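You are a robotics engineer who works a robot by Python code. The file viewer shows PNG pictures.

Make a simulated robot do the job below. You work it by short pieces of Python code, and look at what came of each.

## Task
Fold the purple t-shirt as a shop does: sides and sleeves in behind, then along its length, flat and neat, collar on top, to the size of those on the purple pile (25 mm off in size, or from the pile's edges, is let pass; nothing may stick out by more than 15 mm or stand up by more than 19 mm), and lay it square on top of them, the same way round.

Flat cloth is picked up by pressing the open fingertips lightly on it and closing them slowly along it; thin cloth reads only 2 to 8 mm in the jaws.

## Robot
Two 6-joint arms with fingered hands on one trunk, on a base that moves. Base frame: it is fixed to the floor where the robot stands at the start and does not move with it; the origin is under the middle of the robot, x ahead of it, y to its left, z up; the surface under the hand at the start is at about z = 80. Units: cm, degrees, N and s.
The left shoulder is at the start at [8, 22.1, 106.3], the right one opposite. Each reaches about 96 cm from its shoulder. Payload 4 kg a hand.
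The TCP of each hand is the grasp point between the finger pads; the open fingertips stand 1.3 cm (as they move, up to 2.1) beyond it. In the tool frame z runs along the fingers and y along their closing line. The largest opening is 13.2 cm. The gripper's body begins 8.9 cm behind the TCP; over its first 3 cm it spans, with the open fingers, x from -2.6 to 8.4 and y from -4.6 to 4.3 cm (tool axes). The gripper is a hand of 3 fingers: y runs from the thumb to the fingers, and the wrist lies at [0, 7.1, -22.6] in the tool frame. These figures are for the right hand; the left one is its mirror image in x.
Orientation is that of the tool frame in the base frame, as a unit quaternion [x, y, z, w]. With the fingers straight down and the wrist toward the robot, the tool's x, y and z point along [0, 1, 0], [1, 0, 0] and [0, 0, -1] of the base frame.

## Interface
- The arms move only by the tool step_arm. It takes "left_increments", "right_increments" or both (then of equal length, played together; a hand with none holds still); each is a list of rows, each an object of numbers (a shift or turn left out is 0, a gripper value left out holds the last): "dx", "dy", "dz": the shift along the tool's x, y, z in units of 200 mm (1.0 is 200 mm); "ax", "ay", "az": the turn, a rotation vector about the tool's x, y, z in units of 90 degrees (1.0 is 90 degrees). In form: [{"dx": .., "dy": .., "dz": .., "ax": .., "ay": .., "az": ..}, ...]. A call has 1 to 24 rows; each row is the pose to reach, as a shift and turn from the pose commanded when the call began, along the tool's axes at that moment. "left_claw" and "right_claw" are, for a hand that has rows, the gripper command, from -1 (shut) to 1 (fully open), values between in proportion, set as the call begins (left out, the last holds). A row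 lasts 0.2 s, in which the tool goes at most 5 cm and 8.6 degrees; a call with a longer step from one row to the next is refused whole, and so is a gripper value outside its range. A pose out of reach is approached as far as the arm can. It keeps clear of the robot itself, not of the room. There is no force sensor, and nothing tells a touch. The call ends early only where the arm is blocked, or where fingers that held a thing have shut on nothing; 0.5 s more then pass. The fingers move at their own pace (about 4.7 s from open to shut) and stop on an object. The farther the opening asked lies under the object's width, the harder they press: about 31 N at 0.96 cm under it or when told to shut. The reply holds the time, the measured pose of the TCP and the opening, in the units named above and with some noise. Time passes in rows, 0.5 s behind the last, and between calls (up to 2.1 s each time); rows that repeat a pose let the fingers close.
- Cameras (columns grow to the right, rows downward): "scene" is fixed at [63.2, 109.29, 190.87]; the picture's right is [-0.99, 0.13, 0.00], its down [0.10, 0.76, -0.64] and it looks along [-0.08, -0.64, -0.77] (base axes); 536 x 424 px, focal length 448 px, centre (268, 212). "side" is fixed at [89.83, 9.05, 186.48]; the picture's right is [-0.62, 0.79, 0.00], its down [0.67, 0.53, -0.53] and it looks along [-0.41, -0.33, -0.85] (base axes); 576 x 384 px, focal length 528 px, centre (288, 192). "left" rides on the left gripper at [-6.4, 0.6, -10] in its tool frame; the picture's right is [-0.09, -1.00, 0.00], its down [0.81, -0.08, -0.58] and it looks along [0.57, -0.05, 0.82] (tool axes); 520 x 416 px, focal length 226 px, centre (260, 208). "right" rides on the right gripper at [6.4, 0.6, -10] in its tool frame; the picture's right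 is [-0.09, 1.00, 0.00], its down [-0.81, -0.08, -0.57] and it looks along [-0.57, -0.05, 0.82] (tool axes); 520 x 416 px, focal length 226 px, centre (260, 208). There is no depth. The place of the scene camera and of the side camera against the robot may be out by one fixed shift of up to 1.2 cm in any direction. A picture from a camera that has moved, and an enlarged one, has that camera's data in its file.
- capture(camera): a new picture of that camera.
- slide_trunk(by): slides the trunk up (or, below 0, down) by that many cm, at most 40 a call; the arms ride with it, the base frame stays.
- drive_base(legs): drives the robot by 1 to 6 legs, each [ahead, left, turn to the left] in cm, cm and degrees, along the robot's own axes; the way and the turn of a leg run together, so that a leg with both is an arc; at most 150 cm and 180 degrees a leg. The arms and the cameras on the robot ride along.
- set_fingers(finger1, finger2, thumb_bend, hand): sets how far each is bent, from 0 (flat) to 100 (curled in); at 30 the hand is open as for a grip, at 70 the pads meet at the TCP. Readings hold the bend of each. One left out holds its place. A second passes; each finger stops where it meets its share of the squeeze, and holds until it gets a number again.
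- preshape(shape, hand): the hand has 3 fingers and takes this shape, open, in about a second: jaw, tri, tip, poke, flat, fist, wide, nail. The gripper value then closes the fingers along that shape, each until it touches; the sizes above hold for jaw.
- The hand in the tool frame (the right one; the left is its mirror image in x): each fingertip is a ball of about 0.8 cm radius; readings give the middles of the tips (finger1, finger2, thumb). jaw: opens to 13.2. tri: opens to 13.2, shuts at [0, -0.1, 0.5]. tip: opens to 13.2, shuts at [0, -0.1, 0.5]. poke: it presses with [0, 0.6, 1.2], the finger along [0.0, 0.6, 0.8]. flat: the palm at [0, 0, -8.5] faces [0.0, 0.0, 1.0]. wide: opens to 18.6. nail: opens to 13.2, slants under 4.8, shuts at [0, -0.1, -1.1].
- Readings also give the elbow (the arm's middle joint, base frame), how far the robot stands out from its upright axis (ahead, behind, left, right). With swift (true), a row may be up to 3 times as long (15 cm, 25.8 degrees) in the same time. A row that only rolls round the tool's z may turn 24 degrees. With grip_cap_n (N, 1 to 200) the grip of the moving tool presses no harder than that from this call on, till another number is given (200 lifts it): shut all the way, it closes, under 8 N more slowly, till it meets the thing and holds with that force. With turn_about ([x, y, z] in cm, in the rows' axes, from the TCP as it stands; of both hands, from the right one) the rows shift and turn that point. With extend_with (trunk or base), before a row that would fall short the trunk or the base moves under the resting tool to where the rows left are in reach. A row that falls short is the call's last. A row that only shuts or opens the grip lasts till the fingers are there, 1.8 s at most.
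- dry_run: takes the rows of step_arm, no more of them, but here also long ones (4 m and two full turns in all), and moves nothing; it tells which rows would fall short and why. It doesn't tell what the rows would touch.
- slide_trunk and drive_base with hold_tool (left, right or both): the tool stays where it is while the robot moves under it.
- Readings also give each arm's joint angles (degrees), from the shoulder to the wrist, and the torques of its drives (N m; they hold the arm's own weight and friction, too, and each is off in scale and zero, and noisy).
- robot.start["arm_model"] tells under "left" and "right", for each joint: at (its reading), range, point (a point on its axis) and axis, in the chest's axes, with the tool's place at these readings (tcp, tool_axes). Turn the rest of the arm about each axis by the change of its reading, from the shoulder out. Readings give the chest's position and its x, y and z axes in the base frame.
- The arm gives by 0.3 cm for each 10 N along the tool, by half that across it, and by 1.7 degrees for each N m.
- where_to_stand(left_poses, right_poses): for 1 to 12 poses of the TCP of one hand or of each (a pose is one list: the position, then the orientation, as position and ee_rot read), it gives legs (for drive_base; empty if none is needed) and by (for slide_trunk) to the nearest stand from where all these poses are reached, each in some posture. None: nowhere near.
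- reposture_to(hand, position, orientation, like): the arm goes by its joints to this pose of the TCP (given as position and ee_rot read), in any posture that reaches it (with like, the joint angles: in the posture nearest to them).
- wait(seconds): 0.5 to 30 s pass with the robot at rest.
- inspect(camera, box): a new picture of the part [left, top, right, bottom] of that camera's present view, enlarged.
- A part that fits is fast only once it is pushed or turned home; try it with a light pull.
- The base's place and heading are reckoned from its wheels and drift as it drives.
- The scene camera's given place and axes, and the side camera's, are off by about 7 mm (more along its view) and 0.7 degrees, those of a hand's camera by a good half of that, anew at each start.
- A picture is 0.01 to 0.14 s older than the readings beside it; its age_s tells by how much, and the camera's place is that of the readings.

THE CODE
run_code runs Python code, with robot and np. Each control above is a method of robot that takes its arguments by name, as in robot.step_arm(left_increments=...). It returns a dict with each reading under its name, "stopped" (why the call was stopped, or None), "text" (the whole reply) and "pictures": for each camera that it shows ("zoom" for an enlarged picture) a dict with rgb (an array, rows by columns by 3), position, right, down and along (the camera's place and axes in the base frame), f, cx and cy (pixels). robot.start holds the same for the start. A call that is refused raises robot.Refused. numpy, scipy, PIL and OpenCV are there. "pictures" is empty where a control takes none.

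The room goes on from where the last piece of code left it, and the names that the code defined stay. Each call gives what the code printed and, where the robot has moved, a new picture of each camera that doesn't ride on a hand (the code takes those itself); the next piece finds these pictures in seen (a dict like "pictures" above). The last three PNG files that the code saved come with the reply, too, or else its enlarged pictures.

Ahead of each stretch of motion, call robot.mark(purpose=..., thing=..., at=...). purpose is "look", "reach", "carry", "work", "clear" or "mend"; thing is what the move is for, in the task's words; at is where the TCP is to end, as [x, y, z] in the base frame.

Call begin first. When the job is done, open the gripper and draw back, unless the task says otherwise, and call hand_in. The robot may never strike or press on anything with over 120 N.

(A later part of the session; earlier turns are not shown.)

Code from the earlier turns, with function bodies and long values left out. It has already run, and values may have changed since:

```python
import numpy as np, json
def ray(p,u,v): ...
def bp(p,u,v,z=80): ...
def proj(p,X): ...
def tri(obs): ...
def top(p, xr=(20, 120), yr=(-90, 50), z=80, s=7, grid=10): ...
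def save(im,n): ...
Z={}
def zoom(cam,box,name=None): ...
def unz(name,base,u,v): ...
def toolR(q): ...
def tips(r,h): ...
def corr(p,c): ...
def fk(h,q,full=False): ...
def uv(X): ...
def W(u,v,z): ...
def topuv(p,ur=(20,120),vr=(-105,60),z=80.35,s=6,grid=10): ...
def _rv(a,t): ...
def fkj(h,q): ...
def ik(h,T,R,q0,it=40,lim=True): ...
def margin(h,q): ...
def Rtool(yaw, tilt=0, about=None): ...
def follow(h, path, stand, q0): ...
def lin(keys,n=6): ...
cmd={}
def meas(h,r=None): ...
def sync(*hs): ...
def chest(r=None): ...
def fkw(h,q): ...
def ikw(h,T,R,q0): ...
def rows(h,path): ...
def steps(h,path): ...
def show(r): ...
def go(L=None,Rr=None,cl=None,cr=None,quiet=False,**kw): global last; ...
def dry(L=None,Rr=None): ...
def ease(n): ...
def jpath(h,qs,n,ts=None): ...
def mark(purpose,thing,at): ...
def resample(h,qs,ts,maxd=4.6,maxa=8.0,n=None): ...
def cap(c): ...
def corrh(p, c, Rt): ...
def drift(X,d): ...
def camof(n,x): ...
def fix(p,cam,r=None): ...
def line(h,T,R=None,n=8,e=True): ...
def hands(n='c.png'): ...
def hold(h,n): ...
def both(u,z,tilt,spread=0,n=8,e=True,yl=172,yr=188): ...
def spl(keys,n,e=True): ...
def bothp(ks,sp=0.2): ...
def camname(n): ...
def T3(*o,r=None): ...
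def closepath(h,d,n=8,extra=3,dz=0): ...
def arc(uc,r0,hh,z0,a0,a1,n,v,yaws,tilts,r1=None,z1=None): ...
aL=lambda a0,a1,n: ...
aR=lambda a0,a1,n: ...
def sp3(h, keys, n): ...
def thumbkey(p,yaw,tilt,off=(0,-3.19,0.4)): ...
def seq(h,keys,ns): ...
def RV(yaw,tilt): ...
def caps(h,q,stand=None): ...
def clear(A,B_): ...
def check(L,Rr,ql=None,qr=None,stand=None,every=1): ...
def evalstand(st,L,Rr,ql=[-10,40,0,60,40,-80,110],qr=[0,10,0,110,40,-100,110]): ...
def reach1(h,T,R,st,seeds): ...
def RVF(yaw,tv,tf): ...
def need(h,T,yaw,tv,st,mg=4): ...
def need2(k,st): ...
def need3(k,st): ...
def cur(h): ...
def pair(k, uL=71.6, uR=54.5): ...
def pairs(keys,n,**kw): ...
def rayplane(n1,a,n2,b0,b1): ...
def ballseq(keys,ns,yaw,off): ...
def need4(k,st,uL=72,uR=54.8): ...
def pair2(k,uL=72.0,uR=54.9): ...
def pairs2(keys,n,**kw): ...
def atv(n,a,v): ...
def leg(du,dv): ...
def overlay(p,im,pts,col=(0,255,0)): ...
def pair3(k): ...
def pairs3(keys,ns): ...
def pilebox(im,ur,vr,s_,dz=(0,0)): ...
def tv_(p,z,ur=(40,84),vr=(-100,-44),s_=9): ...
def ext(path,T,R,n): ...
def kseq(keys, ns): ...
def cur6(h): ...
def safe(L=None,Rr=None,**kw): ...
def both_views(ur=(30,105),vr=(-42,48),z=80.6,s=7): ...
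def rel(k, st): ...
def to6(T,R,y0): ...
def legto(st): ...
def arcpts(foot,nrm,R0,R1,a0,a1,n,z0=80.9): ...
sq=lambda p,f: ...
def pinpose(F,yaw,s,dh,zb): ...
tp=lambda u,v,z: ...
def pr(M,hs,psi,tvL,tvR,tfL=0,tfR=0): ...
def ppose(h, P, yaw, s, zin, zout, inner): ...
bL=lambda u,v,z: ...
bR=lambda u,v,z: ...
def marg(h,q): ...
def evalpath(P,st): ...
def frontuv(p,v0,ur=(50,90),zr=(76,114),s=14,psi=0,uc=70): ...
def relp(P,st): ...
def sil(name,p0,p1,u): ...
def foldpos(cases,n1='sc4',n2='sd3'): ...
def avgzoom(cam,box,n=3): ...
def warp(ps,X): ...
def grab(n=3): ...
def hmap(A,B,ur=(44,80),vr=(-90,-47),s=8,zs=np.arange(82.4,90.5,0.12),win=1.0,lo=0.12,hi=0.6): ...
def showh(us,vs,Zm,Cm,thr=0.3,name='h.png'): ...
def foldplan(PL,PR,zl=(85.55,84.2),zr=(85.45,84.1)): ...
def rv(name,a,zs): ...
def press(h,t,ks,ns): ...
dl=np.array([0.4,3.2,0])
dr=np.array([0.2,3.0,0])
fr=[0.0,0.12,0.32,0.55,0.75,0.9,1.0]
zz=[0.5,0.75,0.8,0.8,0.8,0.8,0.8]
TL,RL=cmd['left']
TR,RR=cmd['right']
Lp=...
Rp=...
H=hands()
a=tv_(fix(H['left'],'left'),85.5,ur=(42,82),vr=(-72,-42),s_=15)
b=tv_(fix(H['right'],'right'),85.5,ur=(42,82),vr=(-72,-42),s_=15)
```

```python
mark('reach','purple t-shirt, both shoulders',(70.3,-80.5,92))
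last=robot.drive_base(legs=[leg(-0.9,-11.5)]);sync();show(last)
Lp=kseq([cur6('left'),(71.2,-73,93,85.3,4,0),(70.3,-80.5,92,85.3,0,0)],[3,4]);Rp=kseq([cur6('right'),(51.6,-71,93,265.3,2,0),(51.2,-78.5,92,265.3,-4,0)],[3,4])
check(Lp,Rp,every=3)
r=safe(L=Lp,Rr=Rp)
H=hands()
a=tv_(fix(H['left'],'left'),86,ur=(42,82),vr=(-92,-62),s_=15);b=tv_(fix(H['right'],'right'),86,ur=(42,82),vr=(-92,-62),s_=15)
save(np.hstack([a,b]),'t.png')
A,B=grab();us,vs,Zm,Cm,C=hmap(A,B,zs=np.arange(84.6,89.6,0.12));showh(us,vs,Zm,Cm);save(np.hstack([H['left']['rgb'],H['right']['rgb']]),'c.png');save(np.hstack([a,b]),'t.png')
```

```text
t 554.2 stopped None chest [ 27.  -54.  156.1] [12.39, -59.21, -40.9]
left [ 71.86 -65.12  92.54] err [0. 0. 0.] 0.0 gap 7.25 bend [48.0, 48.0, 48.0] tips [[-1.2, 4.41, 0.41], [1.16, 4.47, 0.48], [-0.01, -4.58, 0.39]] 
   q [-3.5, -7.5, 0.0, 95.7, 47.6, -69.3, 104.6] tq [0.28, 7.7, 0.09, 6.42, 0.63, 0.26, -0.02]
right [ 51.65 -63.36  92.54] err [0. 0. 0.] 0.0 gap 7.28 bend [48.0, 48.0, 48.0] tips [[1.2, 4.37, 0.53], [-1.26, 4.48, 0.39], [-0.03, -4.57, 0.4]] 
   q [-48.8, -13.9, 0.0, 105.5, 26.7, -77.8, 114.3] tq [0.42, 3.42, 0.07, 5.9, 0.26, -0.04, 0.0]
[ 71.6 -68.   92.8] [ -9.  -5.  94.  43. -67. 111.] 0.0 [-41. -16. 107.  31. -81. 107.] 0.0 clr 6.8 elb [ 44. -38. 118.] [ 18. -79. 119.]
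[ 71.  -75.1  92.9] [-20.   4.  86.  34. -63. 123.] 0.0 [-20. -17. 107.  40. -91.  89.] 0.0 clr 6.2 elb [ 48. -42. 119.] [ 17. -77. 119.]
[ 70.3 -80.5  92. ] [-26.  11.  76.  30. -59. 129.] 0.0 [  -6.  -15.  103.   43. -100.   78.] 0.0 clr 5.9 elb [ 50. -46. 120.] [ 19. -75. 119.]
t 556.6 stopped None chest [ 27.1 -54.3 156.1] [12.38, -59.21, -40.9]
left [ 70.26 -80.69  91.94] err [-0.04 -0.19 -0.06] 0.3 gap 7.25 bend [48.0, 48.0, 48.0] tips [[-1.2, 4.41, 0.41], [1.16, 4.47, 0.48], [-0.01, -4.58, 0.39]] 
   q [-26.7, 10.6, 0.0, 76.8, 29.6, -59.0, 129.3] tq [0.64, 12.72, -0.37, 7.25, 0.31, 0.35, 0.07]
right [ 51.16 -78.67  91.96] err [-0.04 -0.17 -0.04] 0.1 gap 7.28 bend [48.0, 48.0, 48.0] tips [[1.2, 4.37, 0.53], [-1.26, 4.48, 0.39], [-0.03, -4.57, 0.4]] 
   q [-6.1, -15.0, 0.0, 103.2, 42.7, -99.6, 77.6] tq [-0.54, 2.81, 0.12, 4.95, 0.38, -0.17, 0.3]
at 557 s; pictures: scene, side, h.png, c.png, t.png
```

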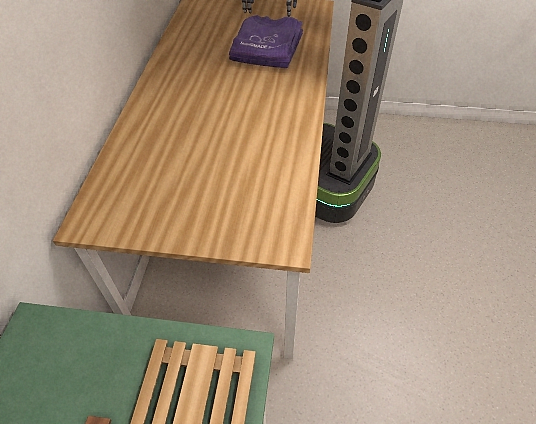

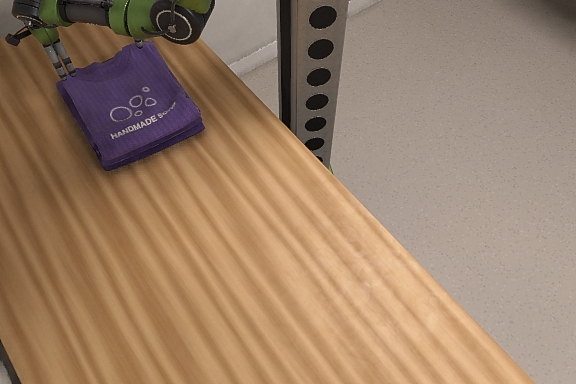

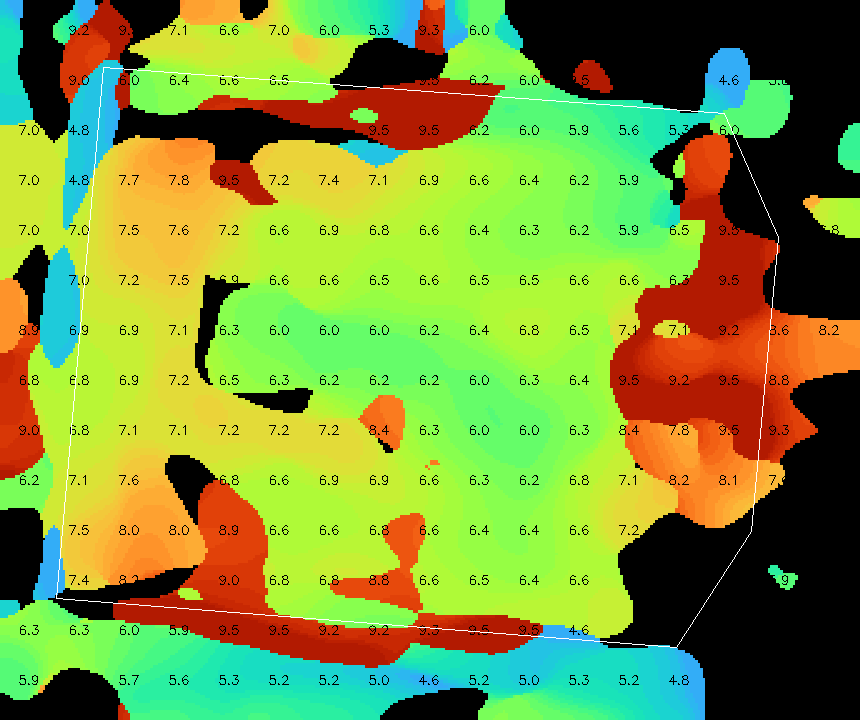

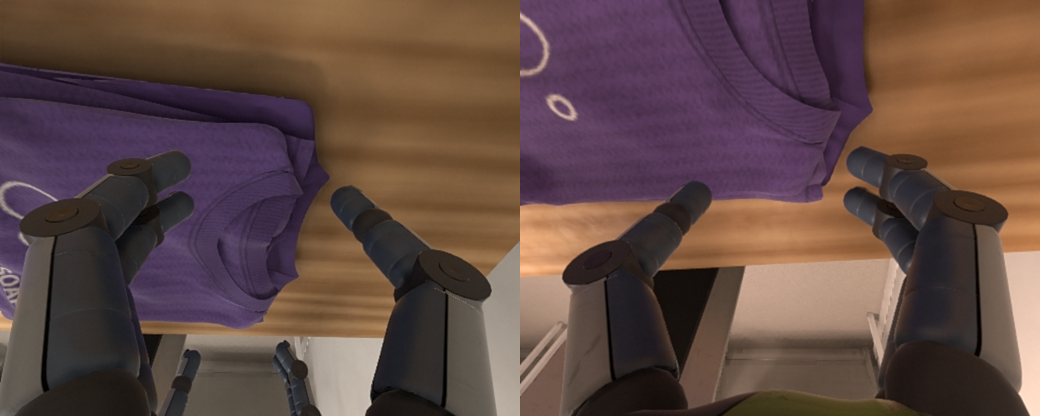

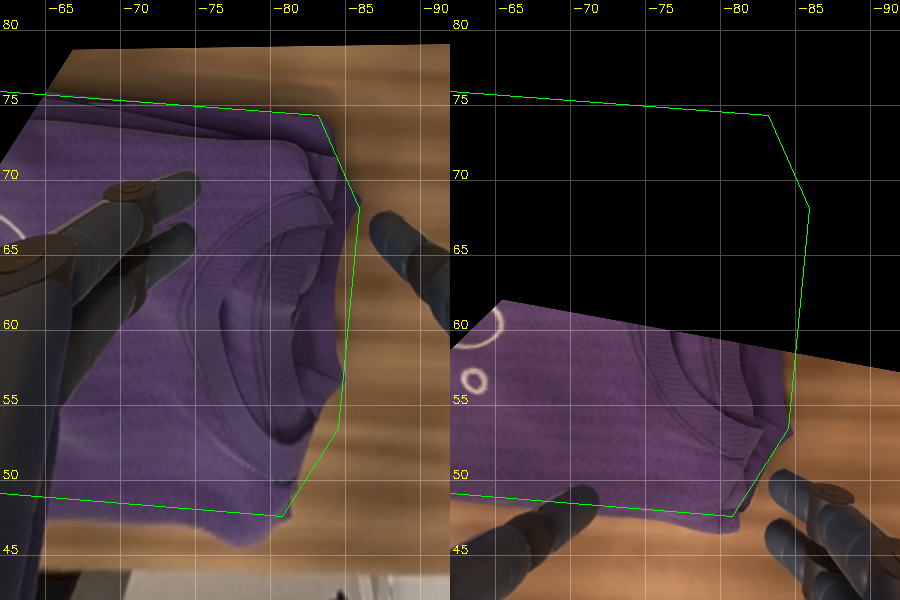

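```python
zoom('left',[230,110,340,230],'l3');zoom('left',[195,260,305,345],'l4');zoom('right',[230,80,360,215],'r3')
```

```text
at 557 s; pictures: l3.png, l4.png, r3.png
```

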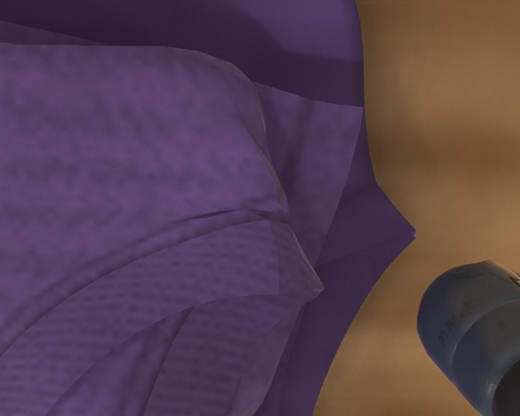

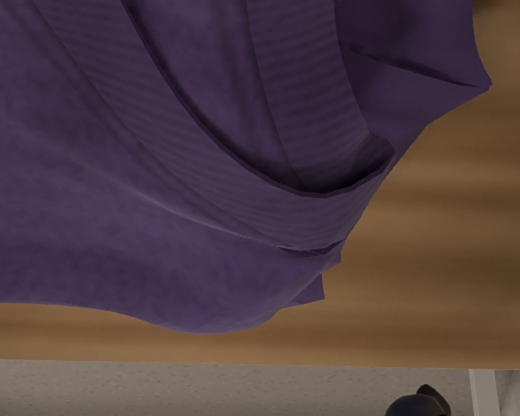

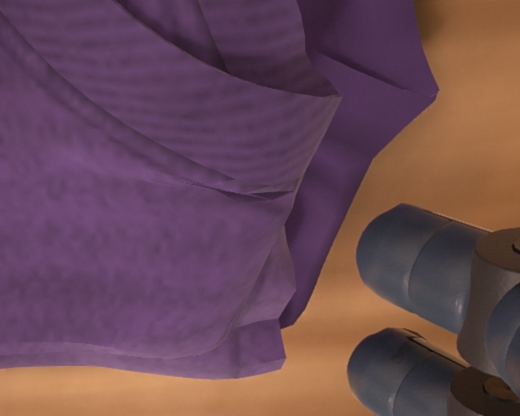

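```python
zoom('scene',[240,8,310,42],'sc5');zoom('side',[50,38,160,100],'sd4');zoom('scene',[222,5,312,75],'sc4')
```

```text
at 557 s; pictures: sc5.png, sd4.png, sc4.png
```

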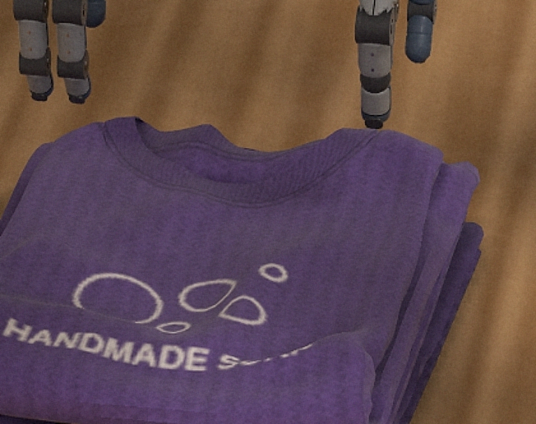

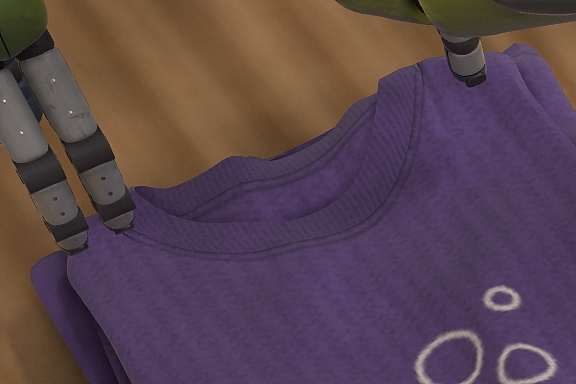

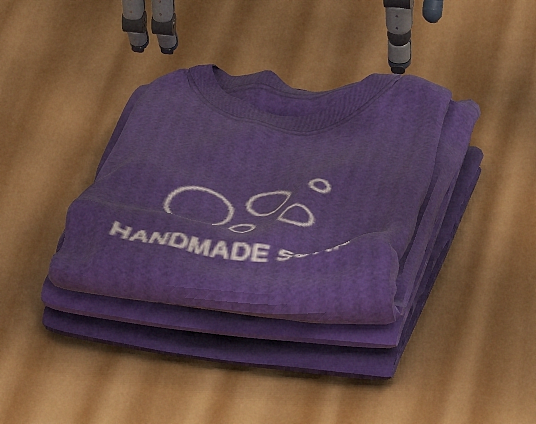

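```python
print('near tip',T3(('r3',341,96),('l4',395,155)),'base',T3(('r3',293,196),('l4',341,240)))
print('near hem corner',T3(('r3',285,360),('l4',325,298)),'near shoulder corner',T3(('r3',205,355),('l4',250,327)))
print('near band top',T3(('r3',250,85),('l4',305,197)))
print('pile near tip',T3(('r3',438,93),('l4',491,86)))
print('far band top fixed',T3(('sc5',135,117),('sd4',133,187)))
print('far tip',rv('l3',(323,290),(85.5,86,86.5)),'far base',rv('l3',(287,217),(85.5,86,86.5)),'far corner',rv('l3',(240,70),(85,85.5,86)),'hem',rv('l3',(362,107),(84.5,85,85.5)),'pile tip',rv('l3',(415,235),(82.5,83,83.5)))
print('near shoulder fixed',T3(('sc5',442,152),('sd4',510,55)),'hem',T3(('sc5',476,170),('sd4',520,44)))
```

```text
near tip (array([ 53.24, -83.02,  85.4 ]), array([0.06, 0.06])) base (array([ 51.63, -81.72,  86.74]), array([0.01, 0.01]))
near hem corner (array([ 46.45, -81.4 ,  85.39]), array([0.08, 0.08])) near shoulder corner (array([ 47.92, -79.35,  87.02]), array([0.06, 0.06]))
near band top (array([ 54.17, -80.89,  87.22]), array([0.09, 0.09]))
pile near tip (array([ 52.17, -85.92,  82.36]), array([0.11, 0.11]))
far band top fixed (array([ 68.35, -82.24,  86.49]), array([0., 0.]))
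far tip [(66.9, -84.3, 85.5), (67.2, -84.2, 86.0), (67.5, -84.1, 86.5)] far base [(68.8, -83.2, 85.5), (69.1, -83.2, 86.0), (69.3, -83.1, 86.5)] far corner [(72.0, -82.0, 85.0), (72.1, -81.9, 85.5), (72.3, -81.9, 86.0)] hem [(71.1, -84.8, 84.5), (71.2, -84.7, 85.0), (71.4, -84.6, 85.5)] pile tip [(66.9, -87.3, 82.5), (67.1, -87.1, 83.0), (67.4, -87.0, 83.5)]
near shoulder fixed (array([ 48.94, -78.02,  87.53]), array([0.05, 0.05])) hem (array([ 47.05, -81.6 ,  84.62]), array([0.06, 0.06]))
at 557 s; pictures: none, as the robot has not moved
```

```python
PL=(70.4,-79.3);PR=(50.7,-76.9)
tl=ppose('left',PL,87,6.9,85.55,86.1,'f');tr=ppose('right',PR,265,6.9,85.55,87.1,'t')
mark('reach','purple t-shirt, both shoulder seams',tl[0])
Lp=press('left',tl,[(0,0,2.2),(0,0,0)],[4,3]);Rp=press('right',tr,[(0,0,2.2),(0,0,0)],[4,3])
check(Lp,Rp,every=3)
r=safe(L=Lp,Rr=Rp,cl=-0.21,cr=-0.21)
H=hands()
zoom('left',[160,90,380,270],'l3');zoom('right',[160,80,380,260],'r3');zoom('left',[160,290,300,400],'l4')
```

```text
[ 70.3 -81.3  91.1] [-27.  11.  74.  31. -56. 128.] 0.0 [ -9. -16. 103.  39. -97.  79.] 0.0 clr 6.1 elb [ 50. -47. 120.] [ 18. -76. 119.]
[ 70.2 -82.7  88.5] [-27.  13.  67.  36. -49. 124.] 0.0 [-18. -17. 102.  26. -88.  84.] 0.0 clr 6.7 elb [ 51. -48. 120.] [ 17. -76. 119.]
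[ 70.2 -82.7  86.3] [-27.  14.  61.  38. -46. 120.] 0.0 [-18. -16.  98.  26. -84.  83.] 0.0 clr 6.7 elb [ 51. -48. 121.] [ 17. -77. 119.]
t 558.6 stopped None chest [ 27.  -54.3 156.1] [12.38, -59.21, -40.9]
left [ 70.19 -82.85  86.37] err [-0.03 -0.19  0.1 ] 0.3 gap 5.15 bend [54.0, 54.0, 55.0] tips [[-1.25, 3.36, 0.54], [1.18, 3.46, 0.51], [-0.02, -3.49, 0.41]] 
   q [-27.3, 14.5, 0.0, 61.0, 37.5, -45.8, 121.0] tq [0.11, 13.93, -0.33, 5.58, 0.22, 0.32, 0.03]
right [ 50.47 -80.25  86.9 ] err [ 0.05 -0.06  0.12] 0.3 gap 5.17 bend [54.0, 55.0, 54.0] tips [[1.23, 3.41, 0.49], [-1.21, 3.43, 0.47], [-0.07, -3.4, 0.52]] 
   q [-17.1, -16.4, 0.0, 98.3, 26.4, -84.7, 82.4] tq [0.56, 2.06, 0.89, 3.8, 0.13, -0.07, -0.04]
at 559 s; pictures: scene, side, l3.png, r3.png, l4.png
```

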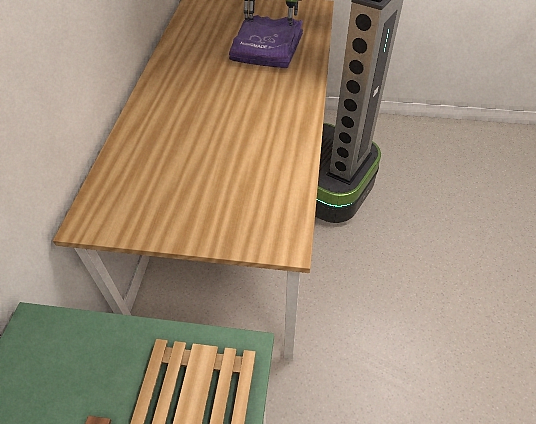

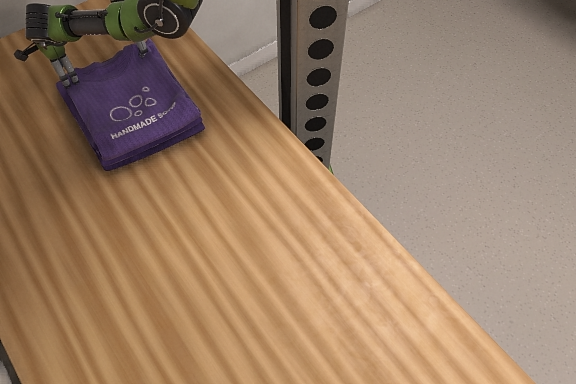

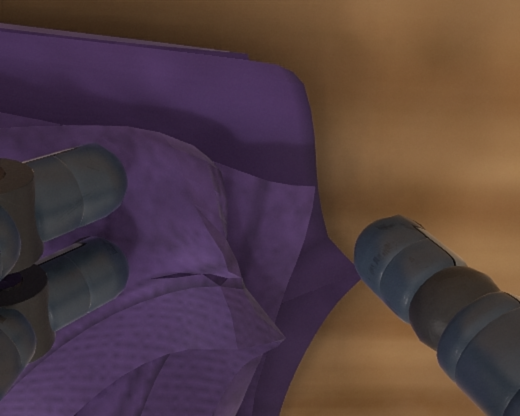

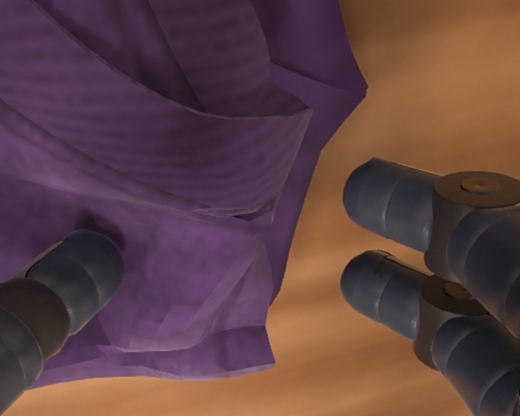

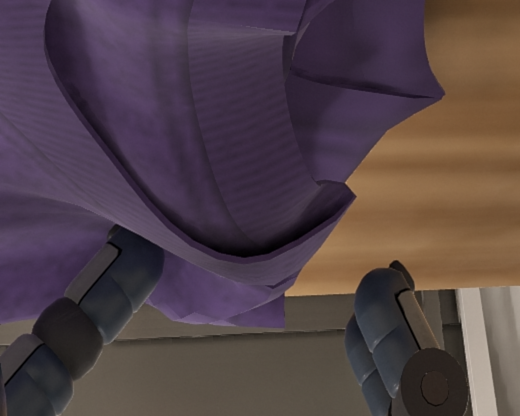

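```python
print('near tip',T3(('r3',312,110),('l4',356,195)),'base',T3(('r3',275,217),('l4',293,285)))
print('near hem corner',T3(('r3',274,367),('l4',285,327)),'near shoulder corner',T3(('r3',190,347),('l4',205,323)))
print('far tip',rv('l3',(284,341),(85.5,86,86.5)),'far base',rv('l3',(240,278),(85.5,86,86.5)),'far corner',rv('l3',(205,158),(85,85.5,86)),'hem',rv('l3',(314,186),(84.5,85,85.5)))
```

```text
near tip (array([ 53.03, -83.06,  85.54]), array([0.09, 0.09])) base (array([ 51.46, -81.46,  87.01]), array([0.02, 0.02]))
near hem corner (array([ 46.29, -81.07,  86.2 ]), array([0.1, 0.1])) near shoulder corner (array([ 48.32, -78.9 ,  86.69]), array([0.05, 0.05]))
far tip [(66.8, -84.3, 85.5), (67.2, -84.2, 86.0), (67.7, -84.1, 86.5)] far base [(69.0, -83.0, 85.5), (69.3, -82.9, 86.0), (69.7, -82.9, 86.5)] far corner [(72.0, -82.1, 85.0), (72.2, -82.1, 85.5), (72.4, -82.1, 86.0)] hem [(71.1, -84.8, 84.5), (71.3, -84.7, 85.0), (71.5, -84.6, 85.5)]
at 559 s; pictures: none, as the robot has not moved
```

```python
mark('work','purple t-shirt, pinch the shoulder seams',(70.3,-80.4,86.1))
ss=[max(2.25,6.8-0.52*(i+1)) for i in range(12)]
Lp=[ppose('left',PL,87,s,85.55,np.interp(s,[2.25,4.2,5.2,6.9],[85.7,85.75,86.05,86.1]),'f') for s in ss]
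Rp=[ppose('right',PR,265,s,85.52,np.interp(s,[2.25,4.3,6.3],[86.35,86.95,87.1]),'t') for s in ss]
check(Lp,Rp,every=4)
r=safe(L=Lp,Rr=Rp,cl=-1,cr=-1)
H=hands()
zoom('left',[160,90,380,270],'l3');zoom('right',[160,80,380,260],'r3');zoom('left',[160,290,300,400],'l4')
```

```text
[ 70.2 -82.3  86.3] [-27.  14.  61.  39. -46. 120.] 0.0 [-20. -16.  98.  25. -83.  85.] 0.0 clr 6.7 elb [ 51. -48. 121.] [ 17. -77. 119.]
[ 70.3 -81.3  86.1] [-27.  14.  62.  35. -47. 122.] 0.0 [-27. -16.  97.  19. -80.  92.] 0.0 clr 6.7 elb [ 51. -48. 121.] [ 17. -78. 119.]
[ 70.3 -80.4  86.1] [-26.  12.  64.  35. -48. 122.] 0.0 [-32. -15.  96.  16. -78.  98.] 0.0 clr 5.7 elb [ 51. -47. 120.] [ 18. -78. 119.]
[ 70.3 -80.4  86.1] [-26.  12.  64.  35. -48. 122.] 0.0 [-32. -15.  96.  16. -78.  98.] 0.0 clr 5.7 elb [ 51. -47. 120.] [ 18. -78. 119.]
t 561.6 stopped None chest [ 27.  -54.3 156.1] [12.38, -59.21, -40.9]
left [ 70.29 -80.55  86.15] err [-0.05 -0.19  0.08] 0.3 gap 0.0 bend [72.0, 71.0, 70.0] tips [[-1.2, 0.19, 0.45], [1.23, 0.57, 0.54], [-0.01, -0.3, 0.4]] 
   q [-26.1, 12.2, 0.0, 64.3, 35.2, -48.3, 122.1] tq [-0.2, 11.6, -0.11, 5.78, 0.1, 0.4, 0.04]
right [ 50.74 -77.9   86.47] err [ 0.12 -0.1   0.1 ] 0.3 gap 0.23 bend [70.0, 71.0, 68.0] tips [[1.15, 0.71, 0.53], [-1.19, 0.49, 0.45], [-0.05, -1.14, 0.32]] 
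   q [-31.6, -15.6, 0.0, 96.7, 15.9, -78.8, 97.2] tq [-0.18, 1.22, 0.15, 3.83, 0.21, -0.02, 0.18]
at 562 s; pictures: scene, side, l3.png, r3.png, l4.png
```

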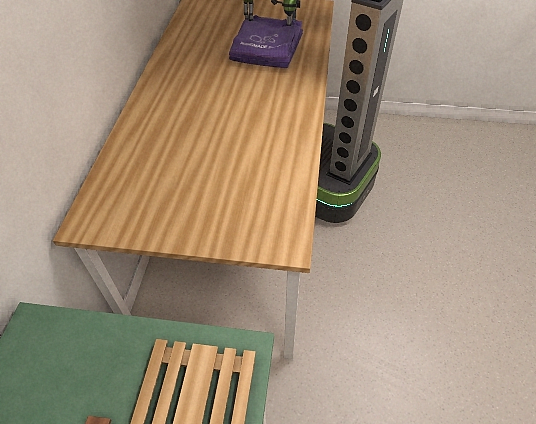

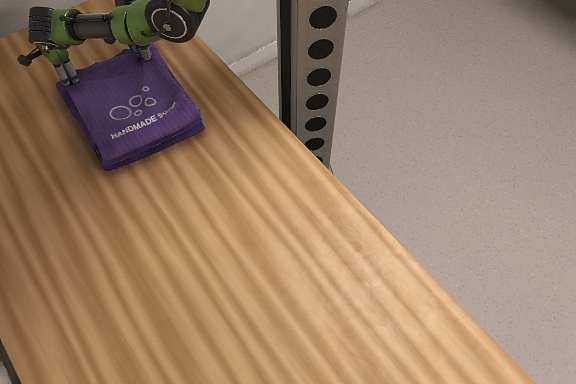

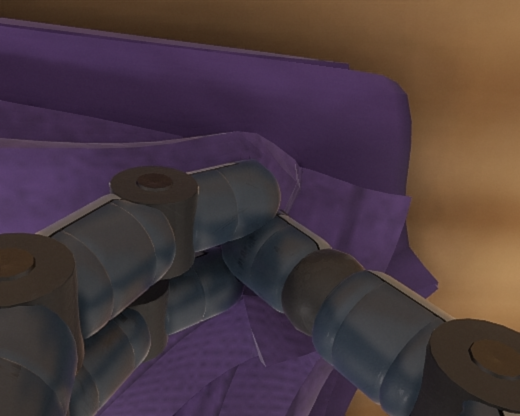

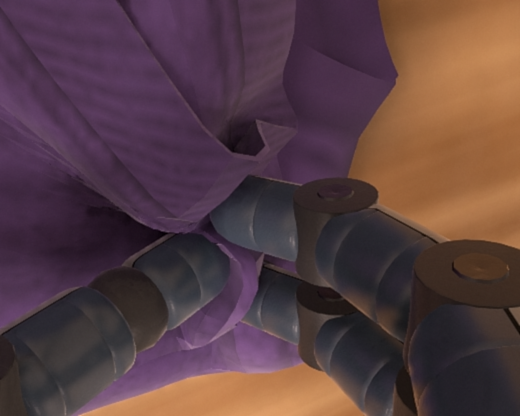

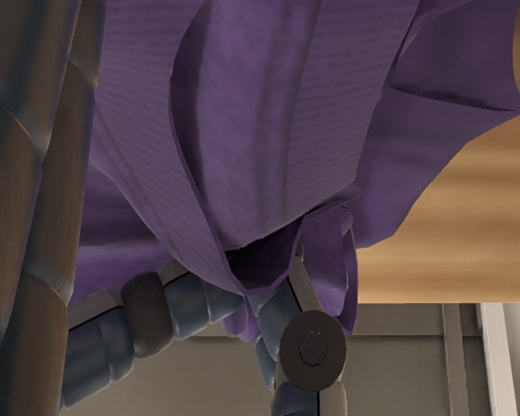

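```python
TL,RL=cmd['left'];TR,RR=cmd['right'];b=cur6('right')
Rp=kseq([b,(b[0],b[1]-0.1,b[2]+1.3,b[3],b[4]-7,b[5])],[3])
r=safe(L=line('left',TL+np.array([0,-0.3,1.5]),RL,3),Rr=Rp)
H=hands()
zoom('left',[160,90,380,270],'l3');zoom('scene',[236,8,276,36],'sc6')
```

```text
t 563.4 stopped None chest [ 27.1 -54.3 156.1] [12.38, -59.21, -40.9]
left [ 70.37 -80.84  87.52] err [ 0.02 -0.18 -0.05] 0.1 gap 0.0 bend [74.0, 71.0, 70.0] tips [[-1.18, -0.14, 0.35], [1.23, 0.57, 0.54], [0.02, -0.26, 0.47]] 
   q [-26.3, 11.8, 0.0, 67.3, 33.7, -50.4, 124.4] tq [-0.12, 12.71, 0.07, 6.73, 0.23, 0.38, 0.04]
right [ 50.7  -78.02  87.68] err [ 0.08 -0.12  0.01] 0.2 gap 0.23 bend [72.0, 71.0, 68.0] tips [[1.17, 0.45, 0.4], [-1.19, 0.49, 0.45], [0.04, -0.9, 0.2]] 
   q [-25.4, -16.3, 0.0, 99.7, 22.7, -82.9, 91.7] tq [-0.43, 2.01, -0.02, 5.94, 0.11, -0.15, 0.24]
at 564 s; pictures: scene, side, c.png, l3.png, sc6.png
```

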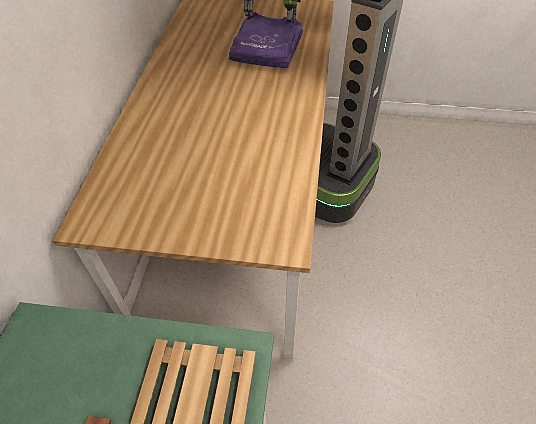

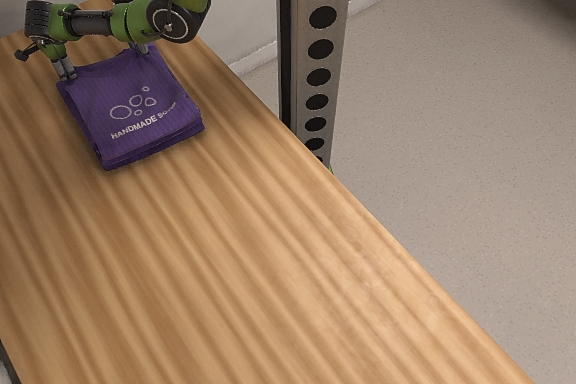

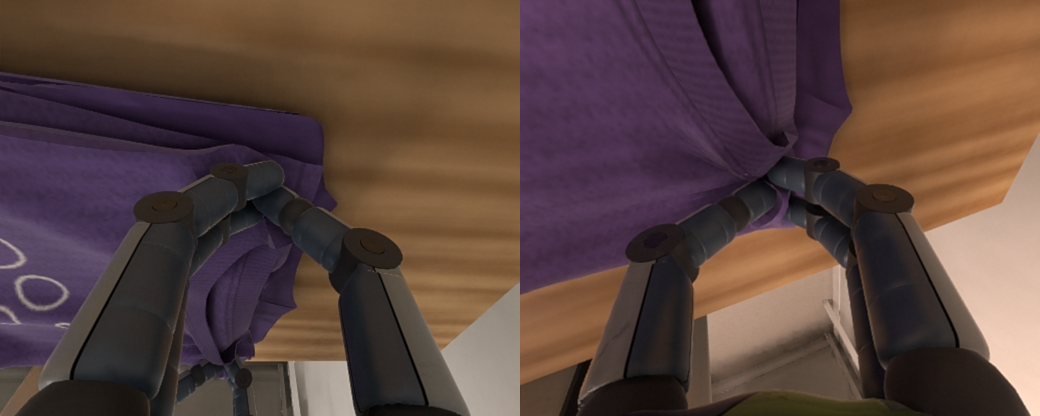

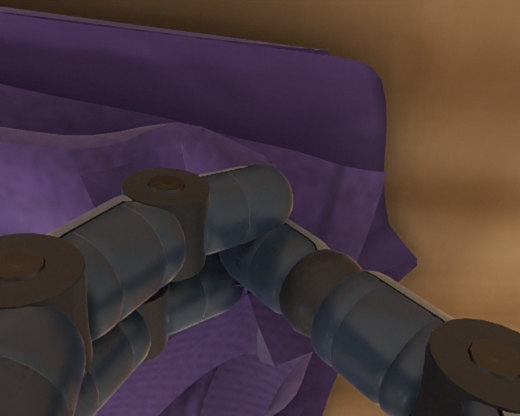

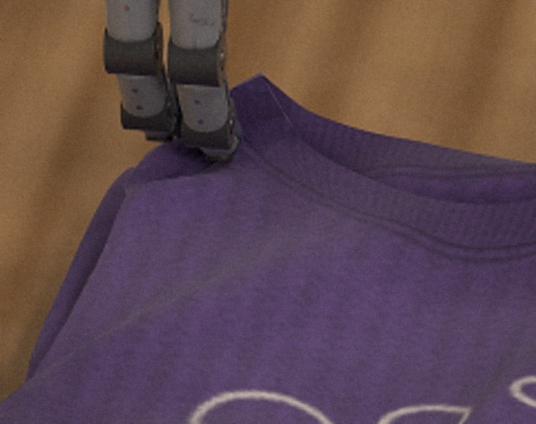

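```python
mark('work','purple t-shirt, draw the slack out of the top',(70.6,-83,87.4))
TL,RL=cmd['left'];b=cur6('right')
Lp=line('left',TL+np.array([0.2,-2.2,-0.1]),RL,6);Rp=kseq([b,(b[0]-0.2,b[1]-2.3,b[2]+0.1,b[3],b[4]-10,b[5])],[6])
check(Lp,Rp,every=3)
r=safe(L=Lp,Rr=Rp)
H=hands()
zoom('scene',[222,5,312,75],'sc4');zoom('side',[45,30,225,175],'sd3')
```

```text
[ 70.4 -80.9  87.6] [-26.  12.  67.  34. -50. 124.] 0.0 [-23. -16.  99.  24. -84.  90.] 0.0 clr 6.8 elb [ 51. -47. 120.] [ 17. -77. 119.]
[ 70.5 -82.2  87.5] [-27.  14.  64.  34. -49. 125.] 0.0 [-17. -16.  99.  29. -87.  83.] 0.0 clr 6.8 elb [ 51. -48. 121.] [ 18. -76. 119.]
[ 70.5 -82.9  87.5] [-28.  15.  62.  34. -48. 125.] 0.0 [-12. -15.  98.  32. -90.  80.] 0.0 clr 6.8 elb [ 52. -49. 121.] [ 18. -76. 119.]
t 566.4 stopped None chest [ 27.1 -54.3 156.1] [12.38, -59.21, -40.9]
left [ 70.48 -83.01  87.39] err [-0.06 -0.15 -0.08] 0.1 gap 0.0 bend [74.0, 71.0, 70.0] tips [[-1.18, -0.14, 0.35], [1.23, 0.57, 0.54], [0.02, -0.26, 0.47]] 
   q [-27.9, 15.2, 0.0, 62.4, 33.6, -48.4, 125.0] tq [-0.18, 15.03, 0.25, 6.86, 0.28, 0.58, 0.0]
right [ 50.44 -80.3   87.7 ] err [ 0.02 -0.1  -0.07] 0.2 gap 0.21 bend [72.0, 71.0, 68.0] tips [[1.22, 0.28, 0.44], [-1.19, 0.49, 0.45], [0.0, -0.8, 0.18]] 
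   q [-11.8, -15.4, 0.0, 98.4, 31.8, -90.3, 79.3] tq [0.92, 2.41, 0.17, 5.41, 0.05, -0.36, 0.25]
at 567 s; pictures: scene, side, c.png, sc4.png, sd3.png
```

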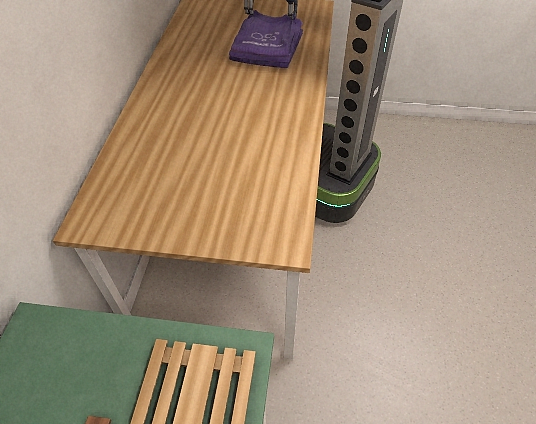

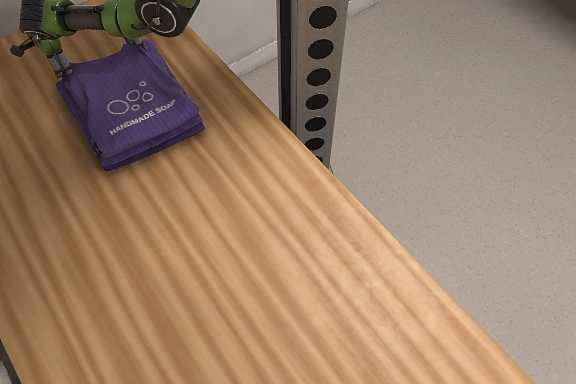

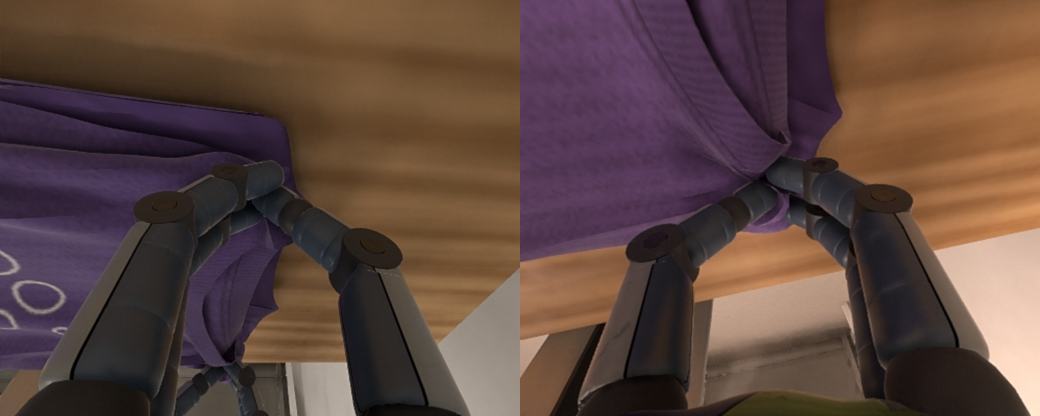

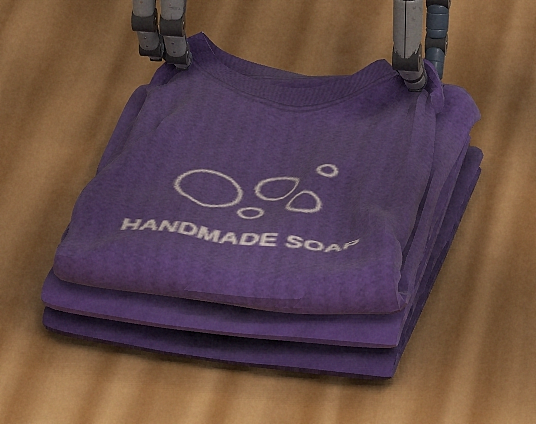

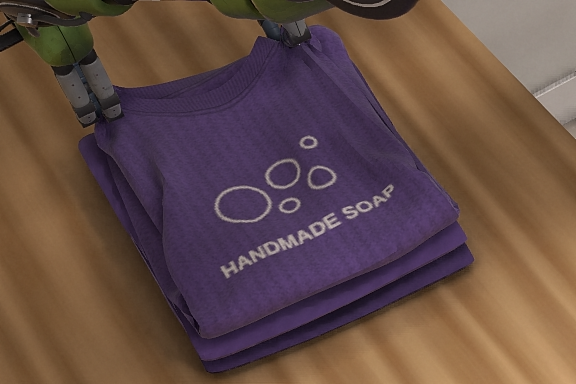

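```python
print('H',T3(('sc4',124,224),('sd3',224,273)),'P',T3(('sc4',354,245),('sd3',392,190)))
print('big circ',T3(('sc4',208,188),('sd3',243,204)),'small',T3(('sc4',327,171),('sd3',308,142)))
foldpos([(73,(75,282),(130,290),(220,334),(260,317)),(64,(180,298),(260,306),(290,304),(350,277)),(55,(300,310),(380,314),(390,256),(445,227))])
print('far fold',T3(('sc4',53,275),('sd3',203,336)),'near fold',T3(('sc4',400,311),('sd3',458,219)))
print('far edge waist',T3(('sc4',85,190),('sd3',163,215)))
zoom('left',[0,60,320,260],'l3')
```

```text
H (array([ 71.09, -56.49,  87.37]), array([0.07, 0.07])) P (array([ 53.93, -55.82,  87.28]), array([0., 0.]))
big circ (array([ 65.82, -63.21,  86.81]), array([0.01, 0.01])) small (array([ 57.17, -66.16,  87.08]), array([0.01, 0.01]))
73 [(1.0, array([-53.1,  85.6]), np.float64(-52.1)), (1.5, array([-53.4,  86. ]), np.float64(-51.9)), (2.0, array([-53.8,  86.4]), np.float64(-51.8))] pile edge -52.05
64 [(1.0, array([-52.2,  85.4]), np.float64(-51.2)), (1.5, array([-52.5,  85.8]), np.float64(-51.0)), (2.0, array([-52.9,  86.2]), np.float64(-50.9))] pile edge -51.18
55 [(1.0, array([-51.8,  85.5]), np.float64(-50.8)), (1.5, array([-52.1,  85.9]), np.float64(-50.6)), (2.0, array([-52.4,  86.2]), np.float64(-50.4))] pile edge -50.32
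far fold (array([ 75.77, -53.  ,  85.14]), array([0.12, 0.12])) near fold (array([ 50.07, -50.81,  85.2 ]), array([0.11, 0.11]))
far edge waist (array([ 73.94, -64.48,  86.91]), array([1.97, 1.97]))
at 567 s; pictures: l3.png
```

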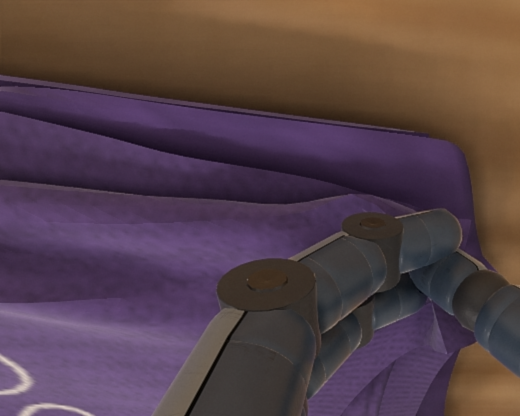

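```python
mark('clear','purple t-shirt',(70.6,-83.5,92))
TL,RL=cmd['left'];TR,RR=cmd['right']
ds=[(-0.3,0.1),(-0.8,0.4),(-1.1,1.2),(-1.0,2.8),(-0.8,4.4)]
r=safe(L=[(TL+np.array([0,a,b]),RL) for a,b in ds],Rr=[(TR+np.array([0,a,b]),RR) for a,b in ds],cl=0.1,cr=0.1)
H=hands()
zoom('scene',[222,5,312,75],'sc4');zoom('side',[45,30,225,175],'sd3')
```

```text
t 568.5 stopped None chest [ 27.1 -54.3 156.1] [12.38, -59.21, -40.9]
left [ 70.54 -83.84  91.87] err [ 0.   -0.18 -0.  ] 0.2 gap 7.31 bend [48.0, 48.0, 48.0] tips [[-1.22, 4.44, 0.41], [1.19, 4.44, 0.54], [-0.02, -4.61, 0.38]] 
   q [-28.4, 14.3, 0.0, 71.4, 30.0, -54.9, 130.9] tq [0.04, 13.94, 0.49, 7.0, 0.25, 0.34, 0.05]
right [ 50.47 -81.11  92.15] err [ 0.05 -0.11 -0.02] 0.2 gap 7.25 bend [48.0, 48.0, 48.0] tips [[1.16, 4.52, 0.48], [-1.19, 4.52, 0.54], [0.01, -4.42, 0.33]] 
   q [-10.3, -16.1, 0.0, 106.5, 31.8, -97.3, 81.9] tq [0.18, 2.12, -0.22, 5.3, 0.36, -0.26, 0.17]
at 569 s; pictures: scene, side, c.png, sc4.png, sd3.png
```

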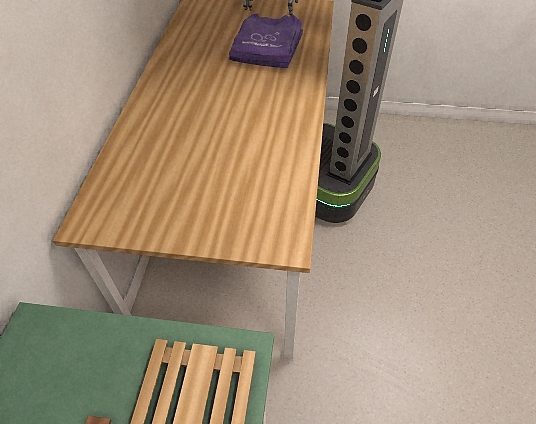

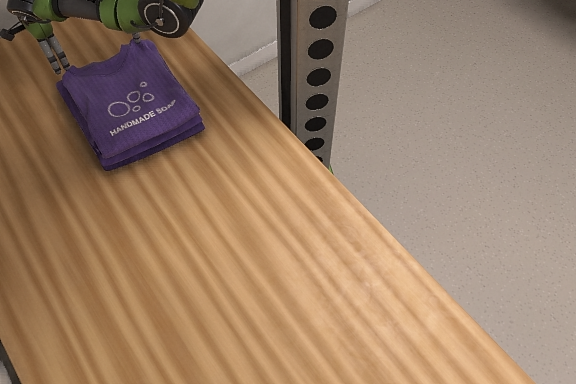

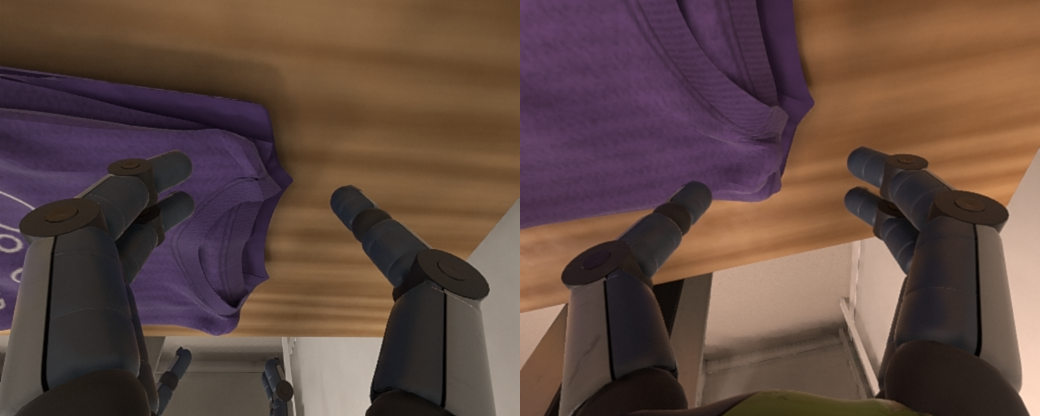

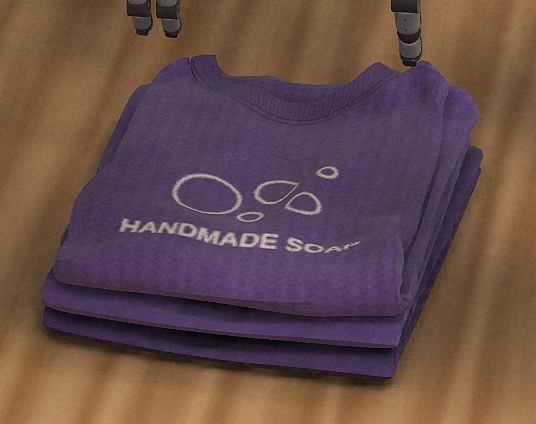

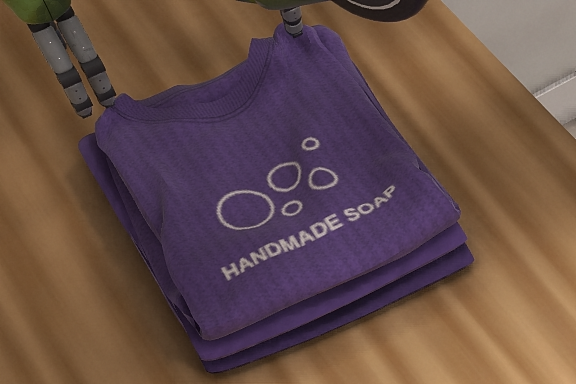

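```python
a=tv_(fix(H['left'],'left'),86,ur=(42,82),vr=(-92,-62),s_=15);b=tv_(fix(H['right'],'right'),86.5,ur=(42,82),vr=(-92,-62),s_=15)
save(np.hstack([a,b]),'t.png')
zoom('left',[190,100,310,230],'l3');zoom('right',[190,70,320,215],'r3')
```

```text
at 569 s; pictures: t.png, l3.png, r3.png
```

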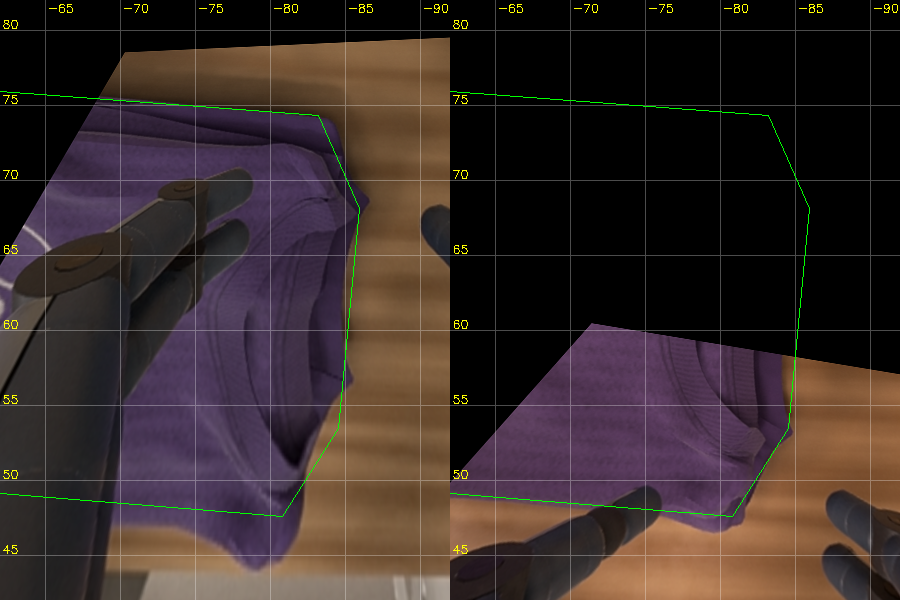

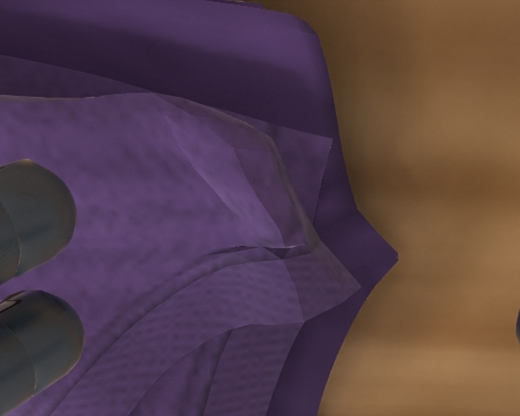

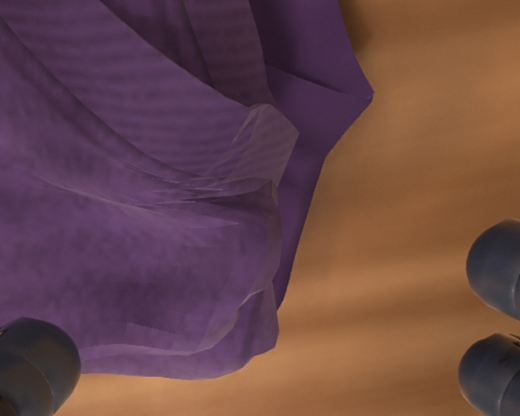

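```python
A,B=grab();us,vs,Zm,Cm,C=hmap(A,B,zs=np.arange(84.6,89.6,0.12));showh(us,vs,Zm,Cm)
zoom('left',[175,260,285,345],'l4');zoom('scene',[240,8,310,42],'sc5')
```

```text
at 569 s; pictures: h.png, l4.png, sc5.png
```

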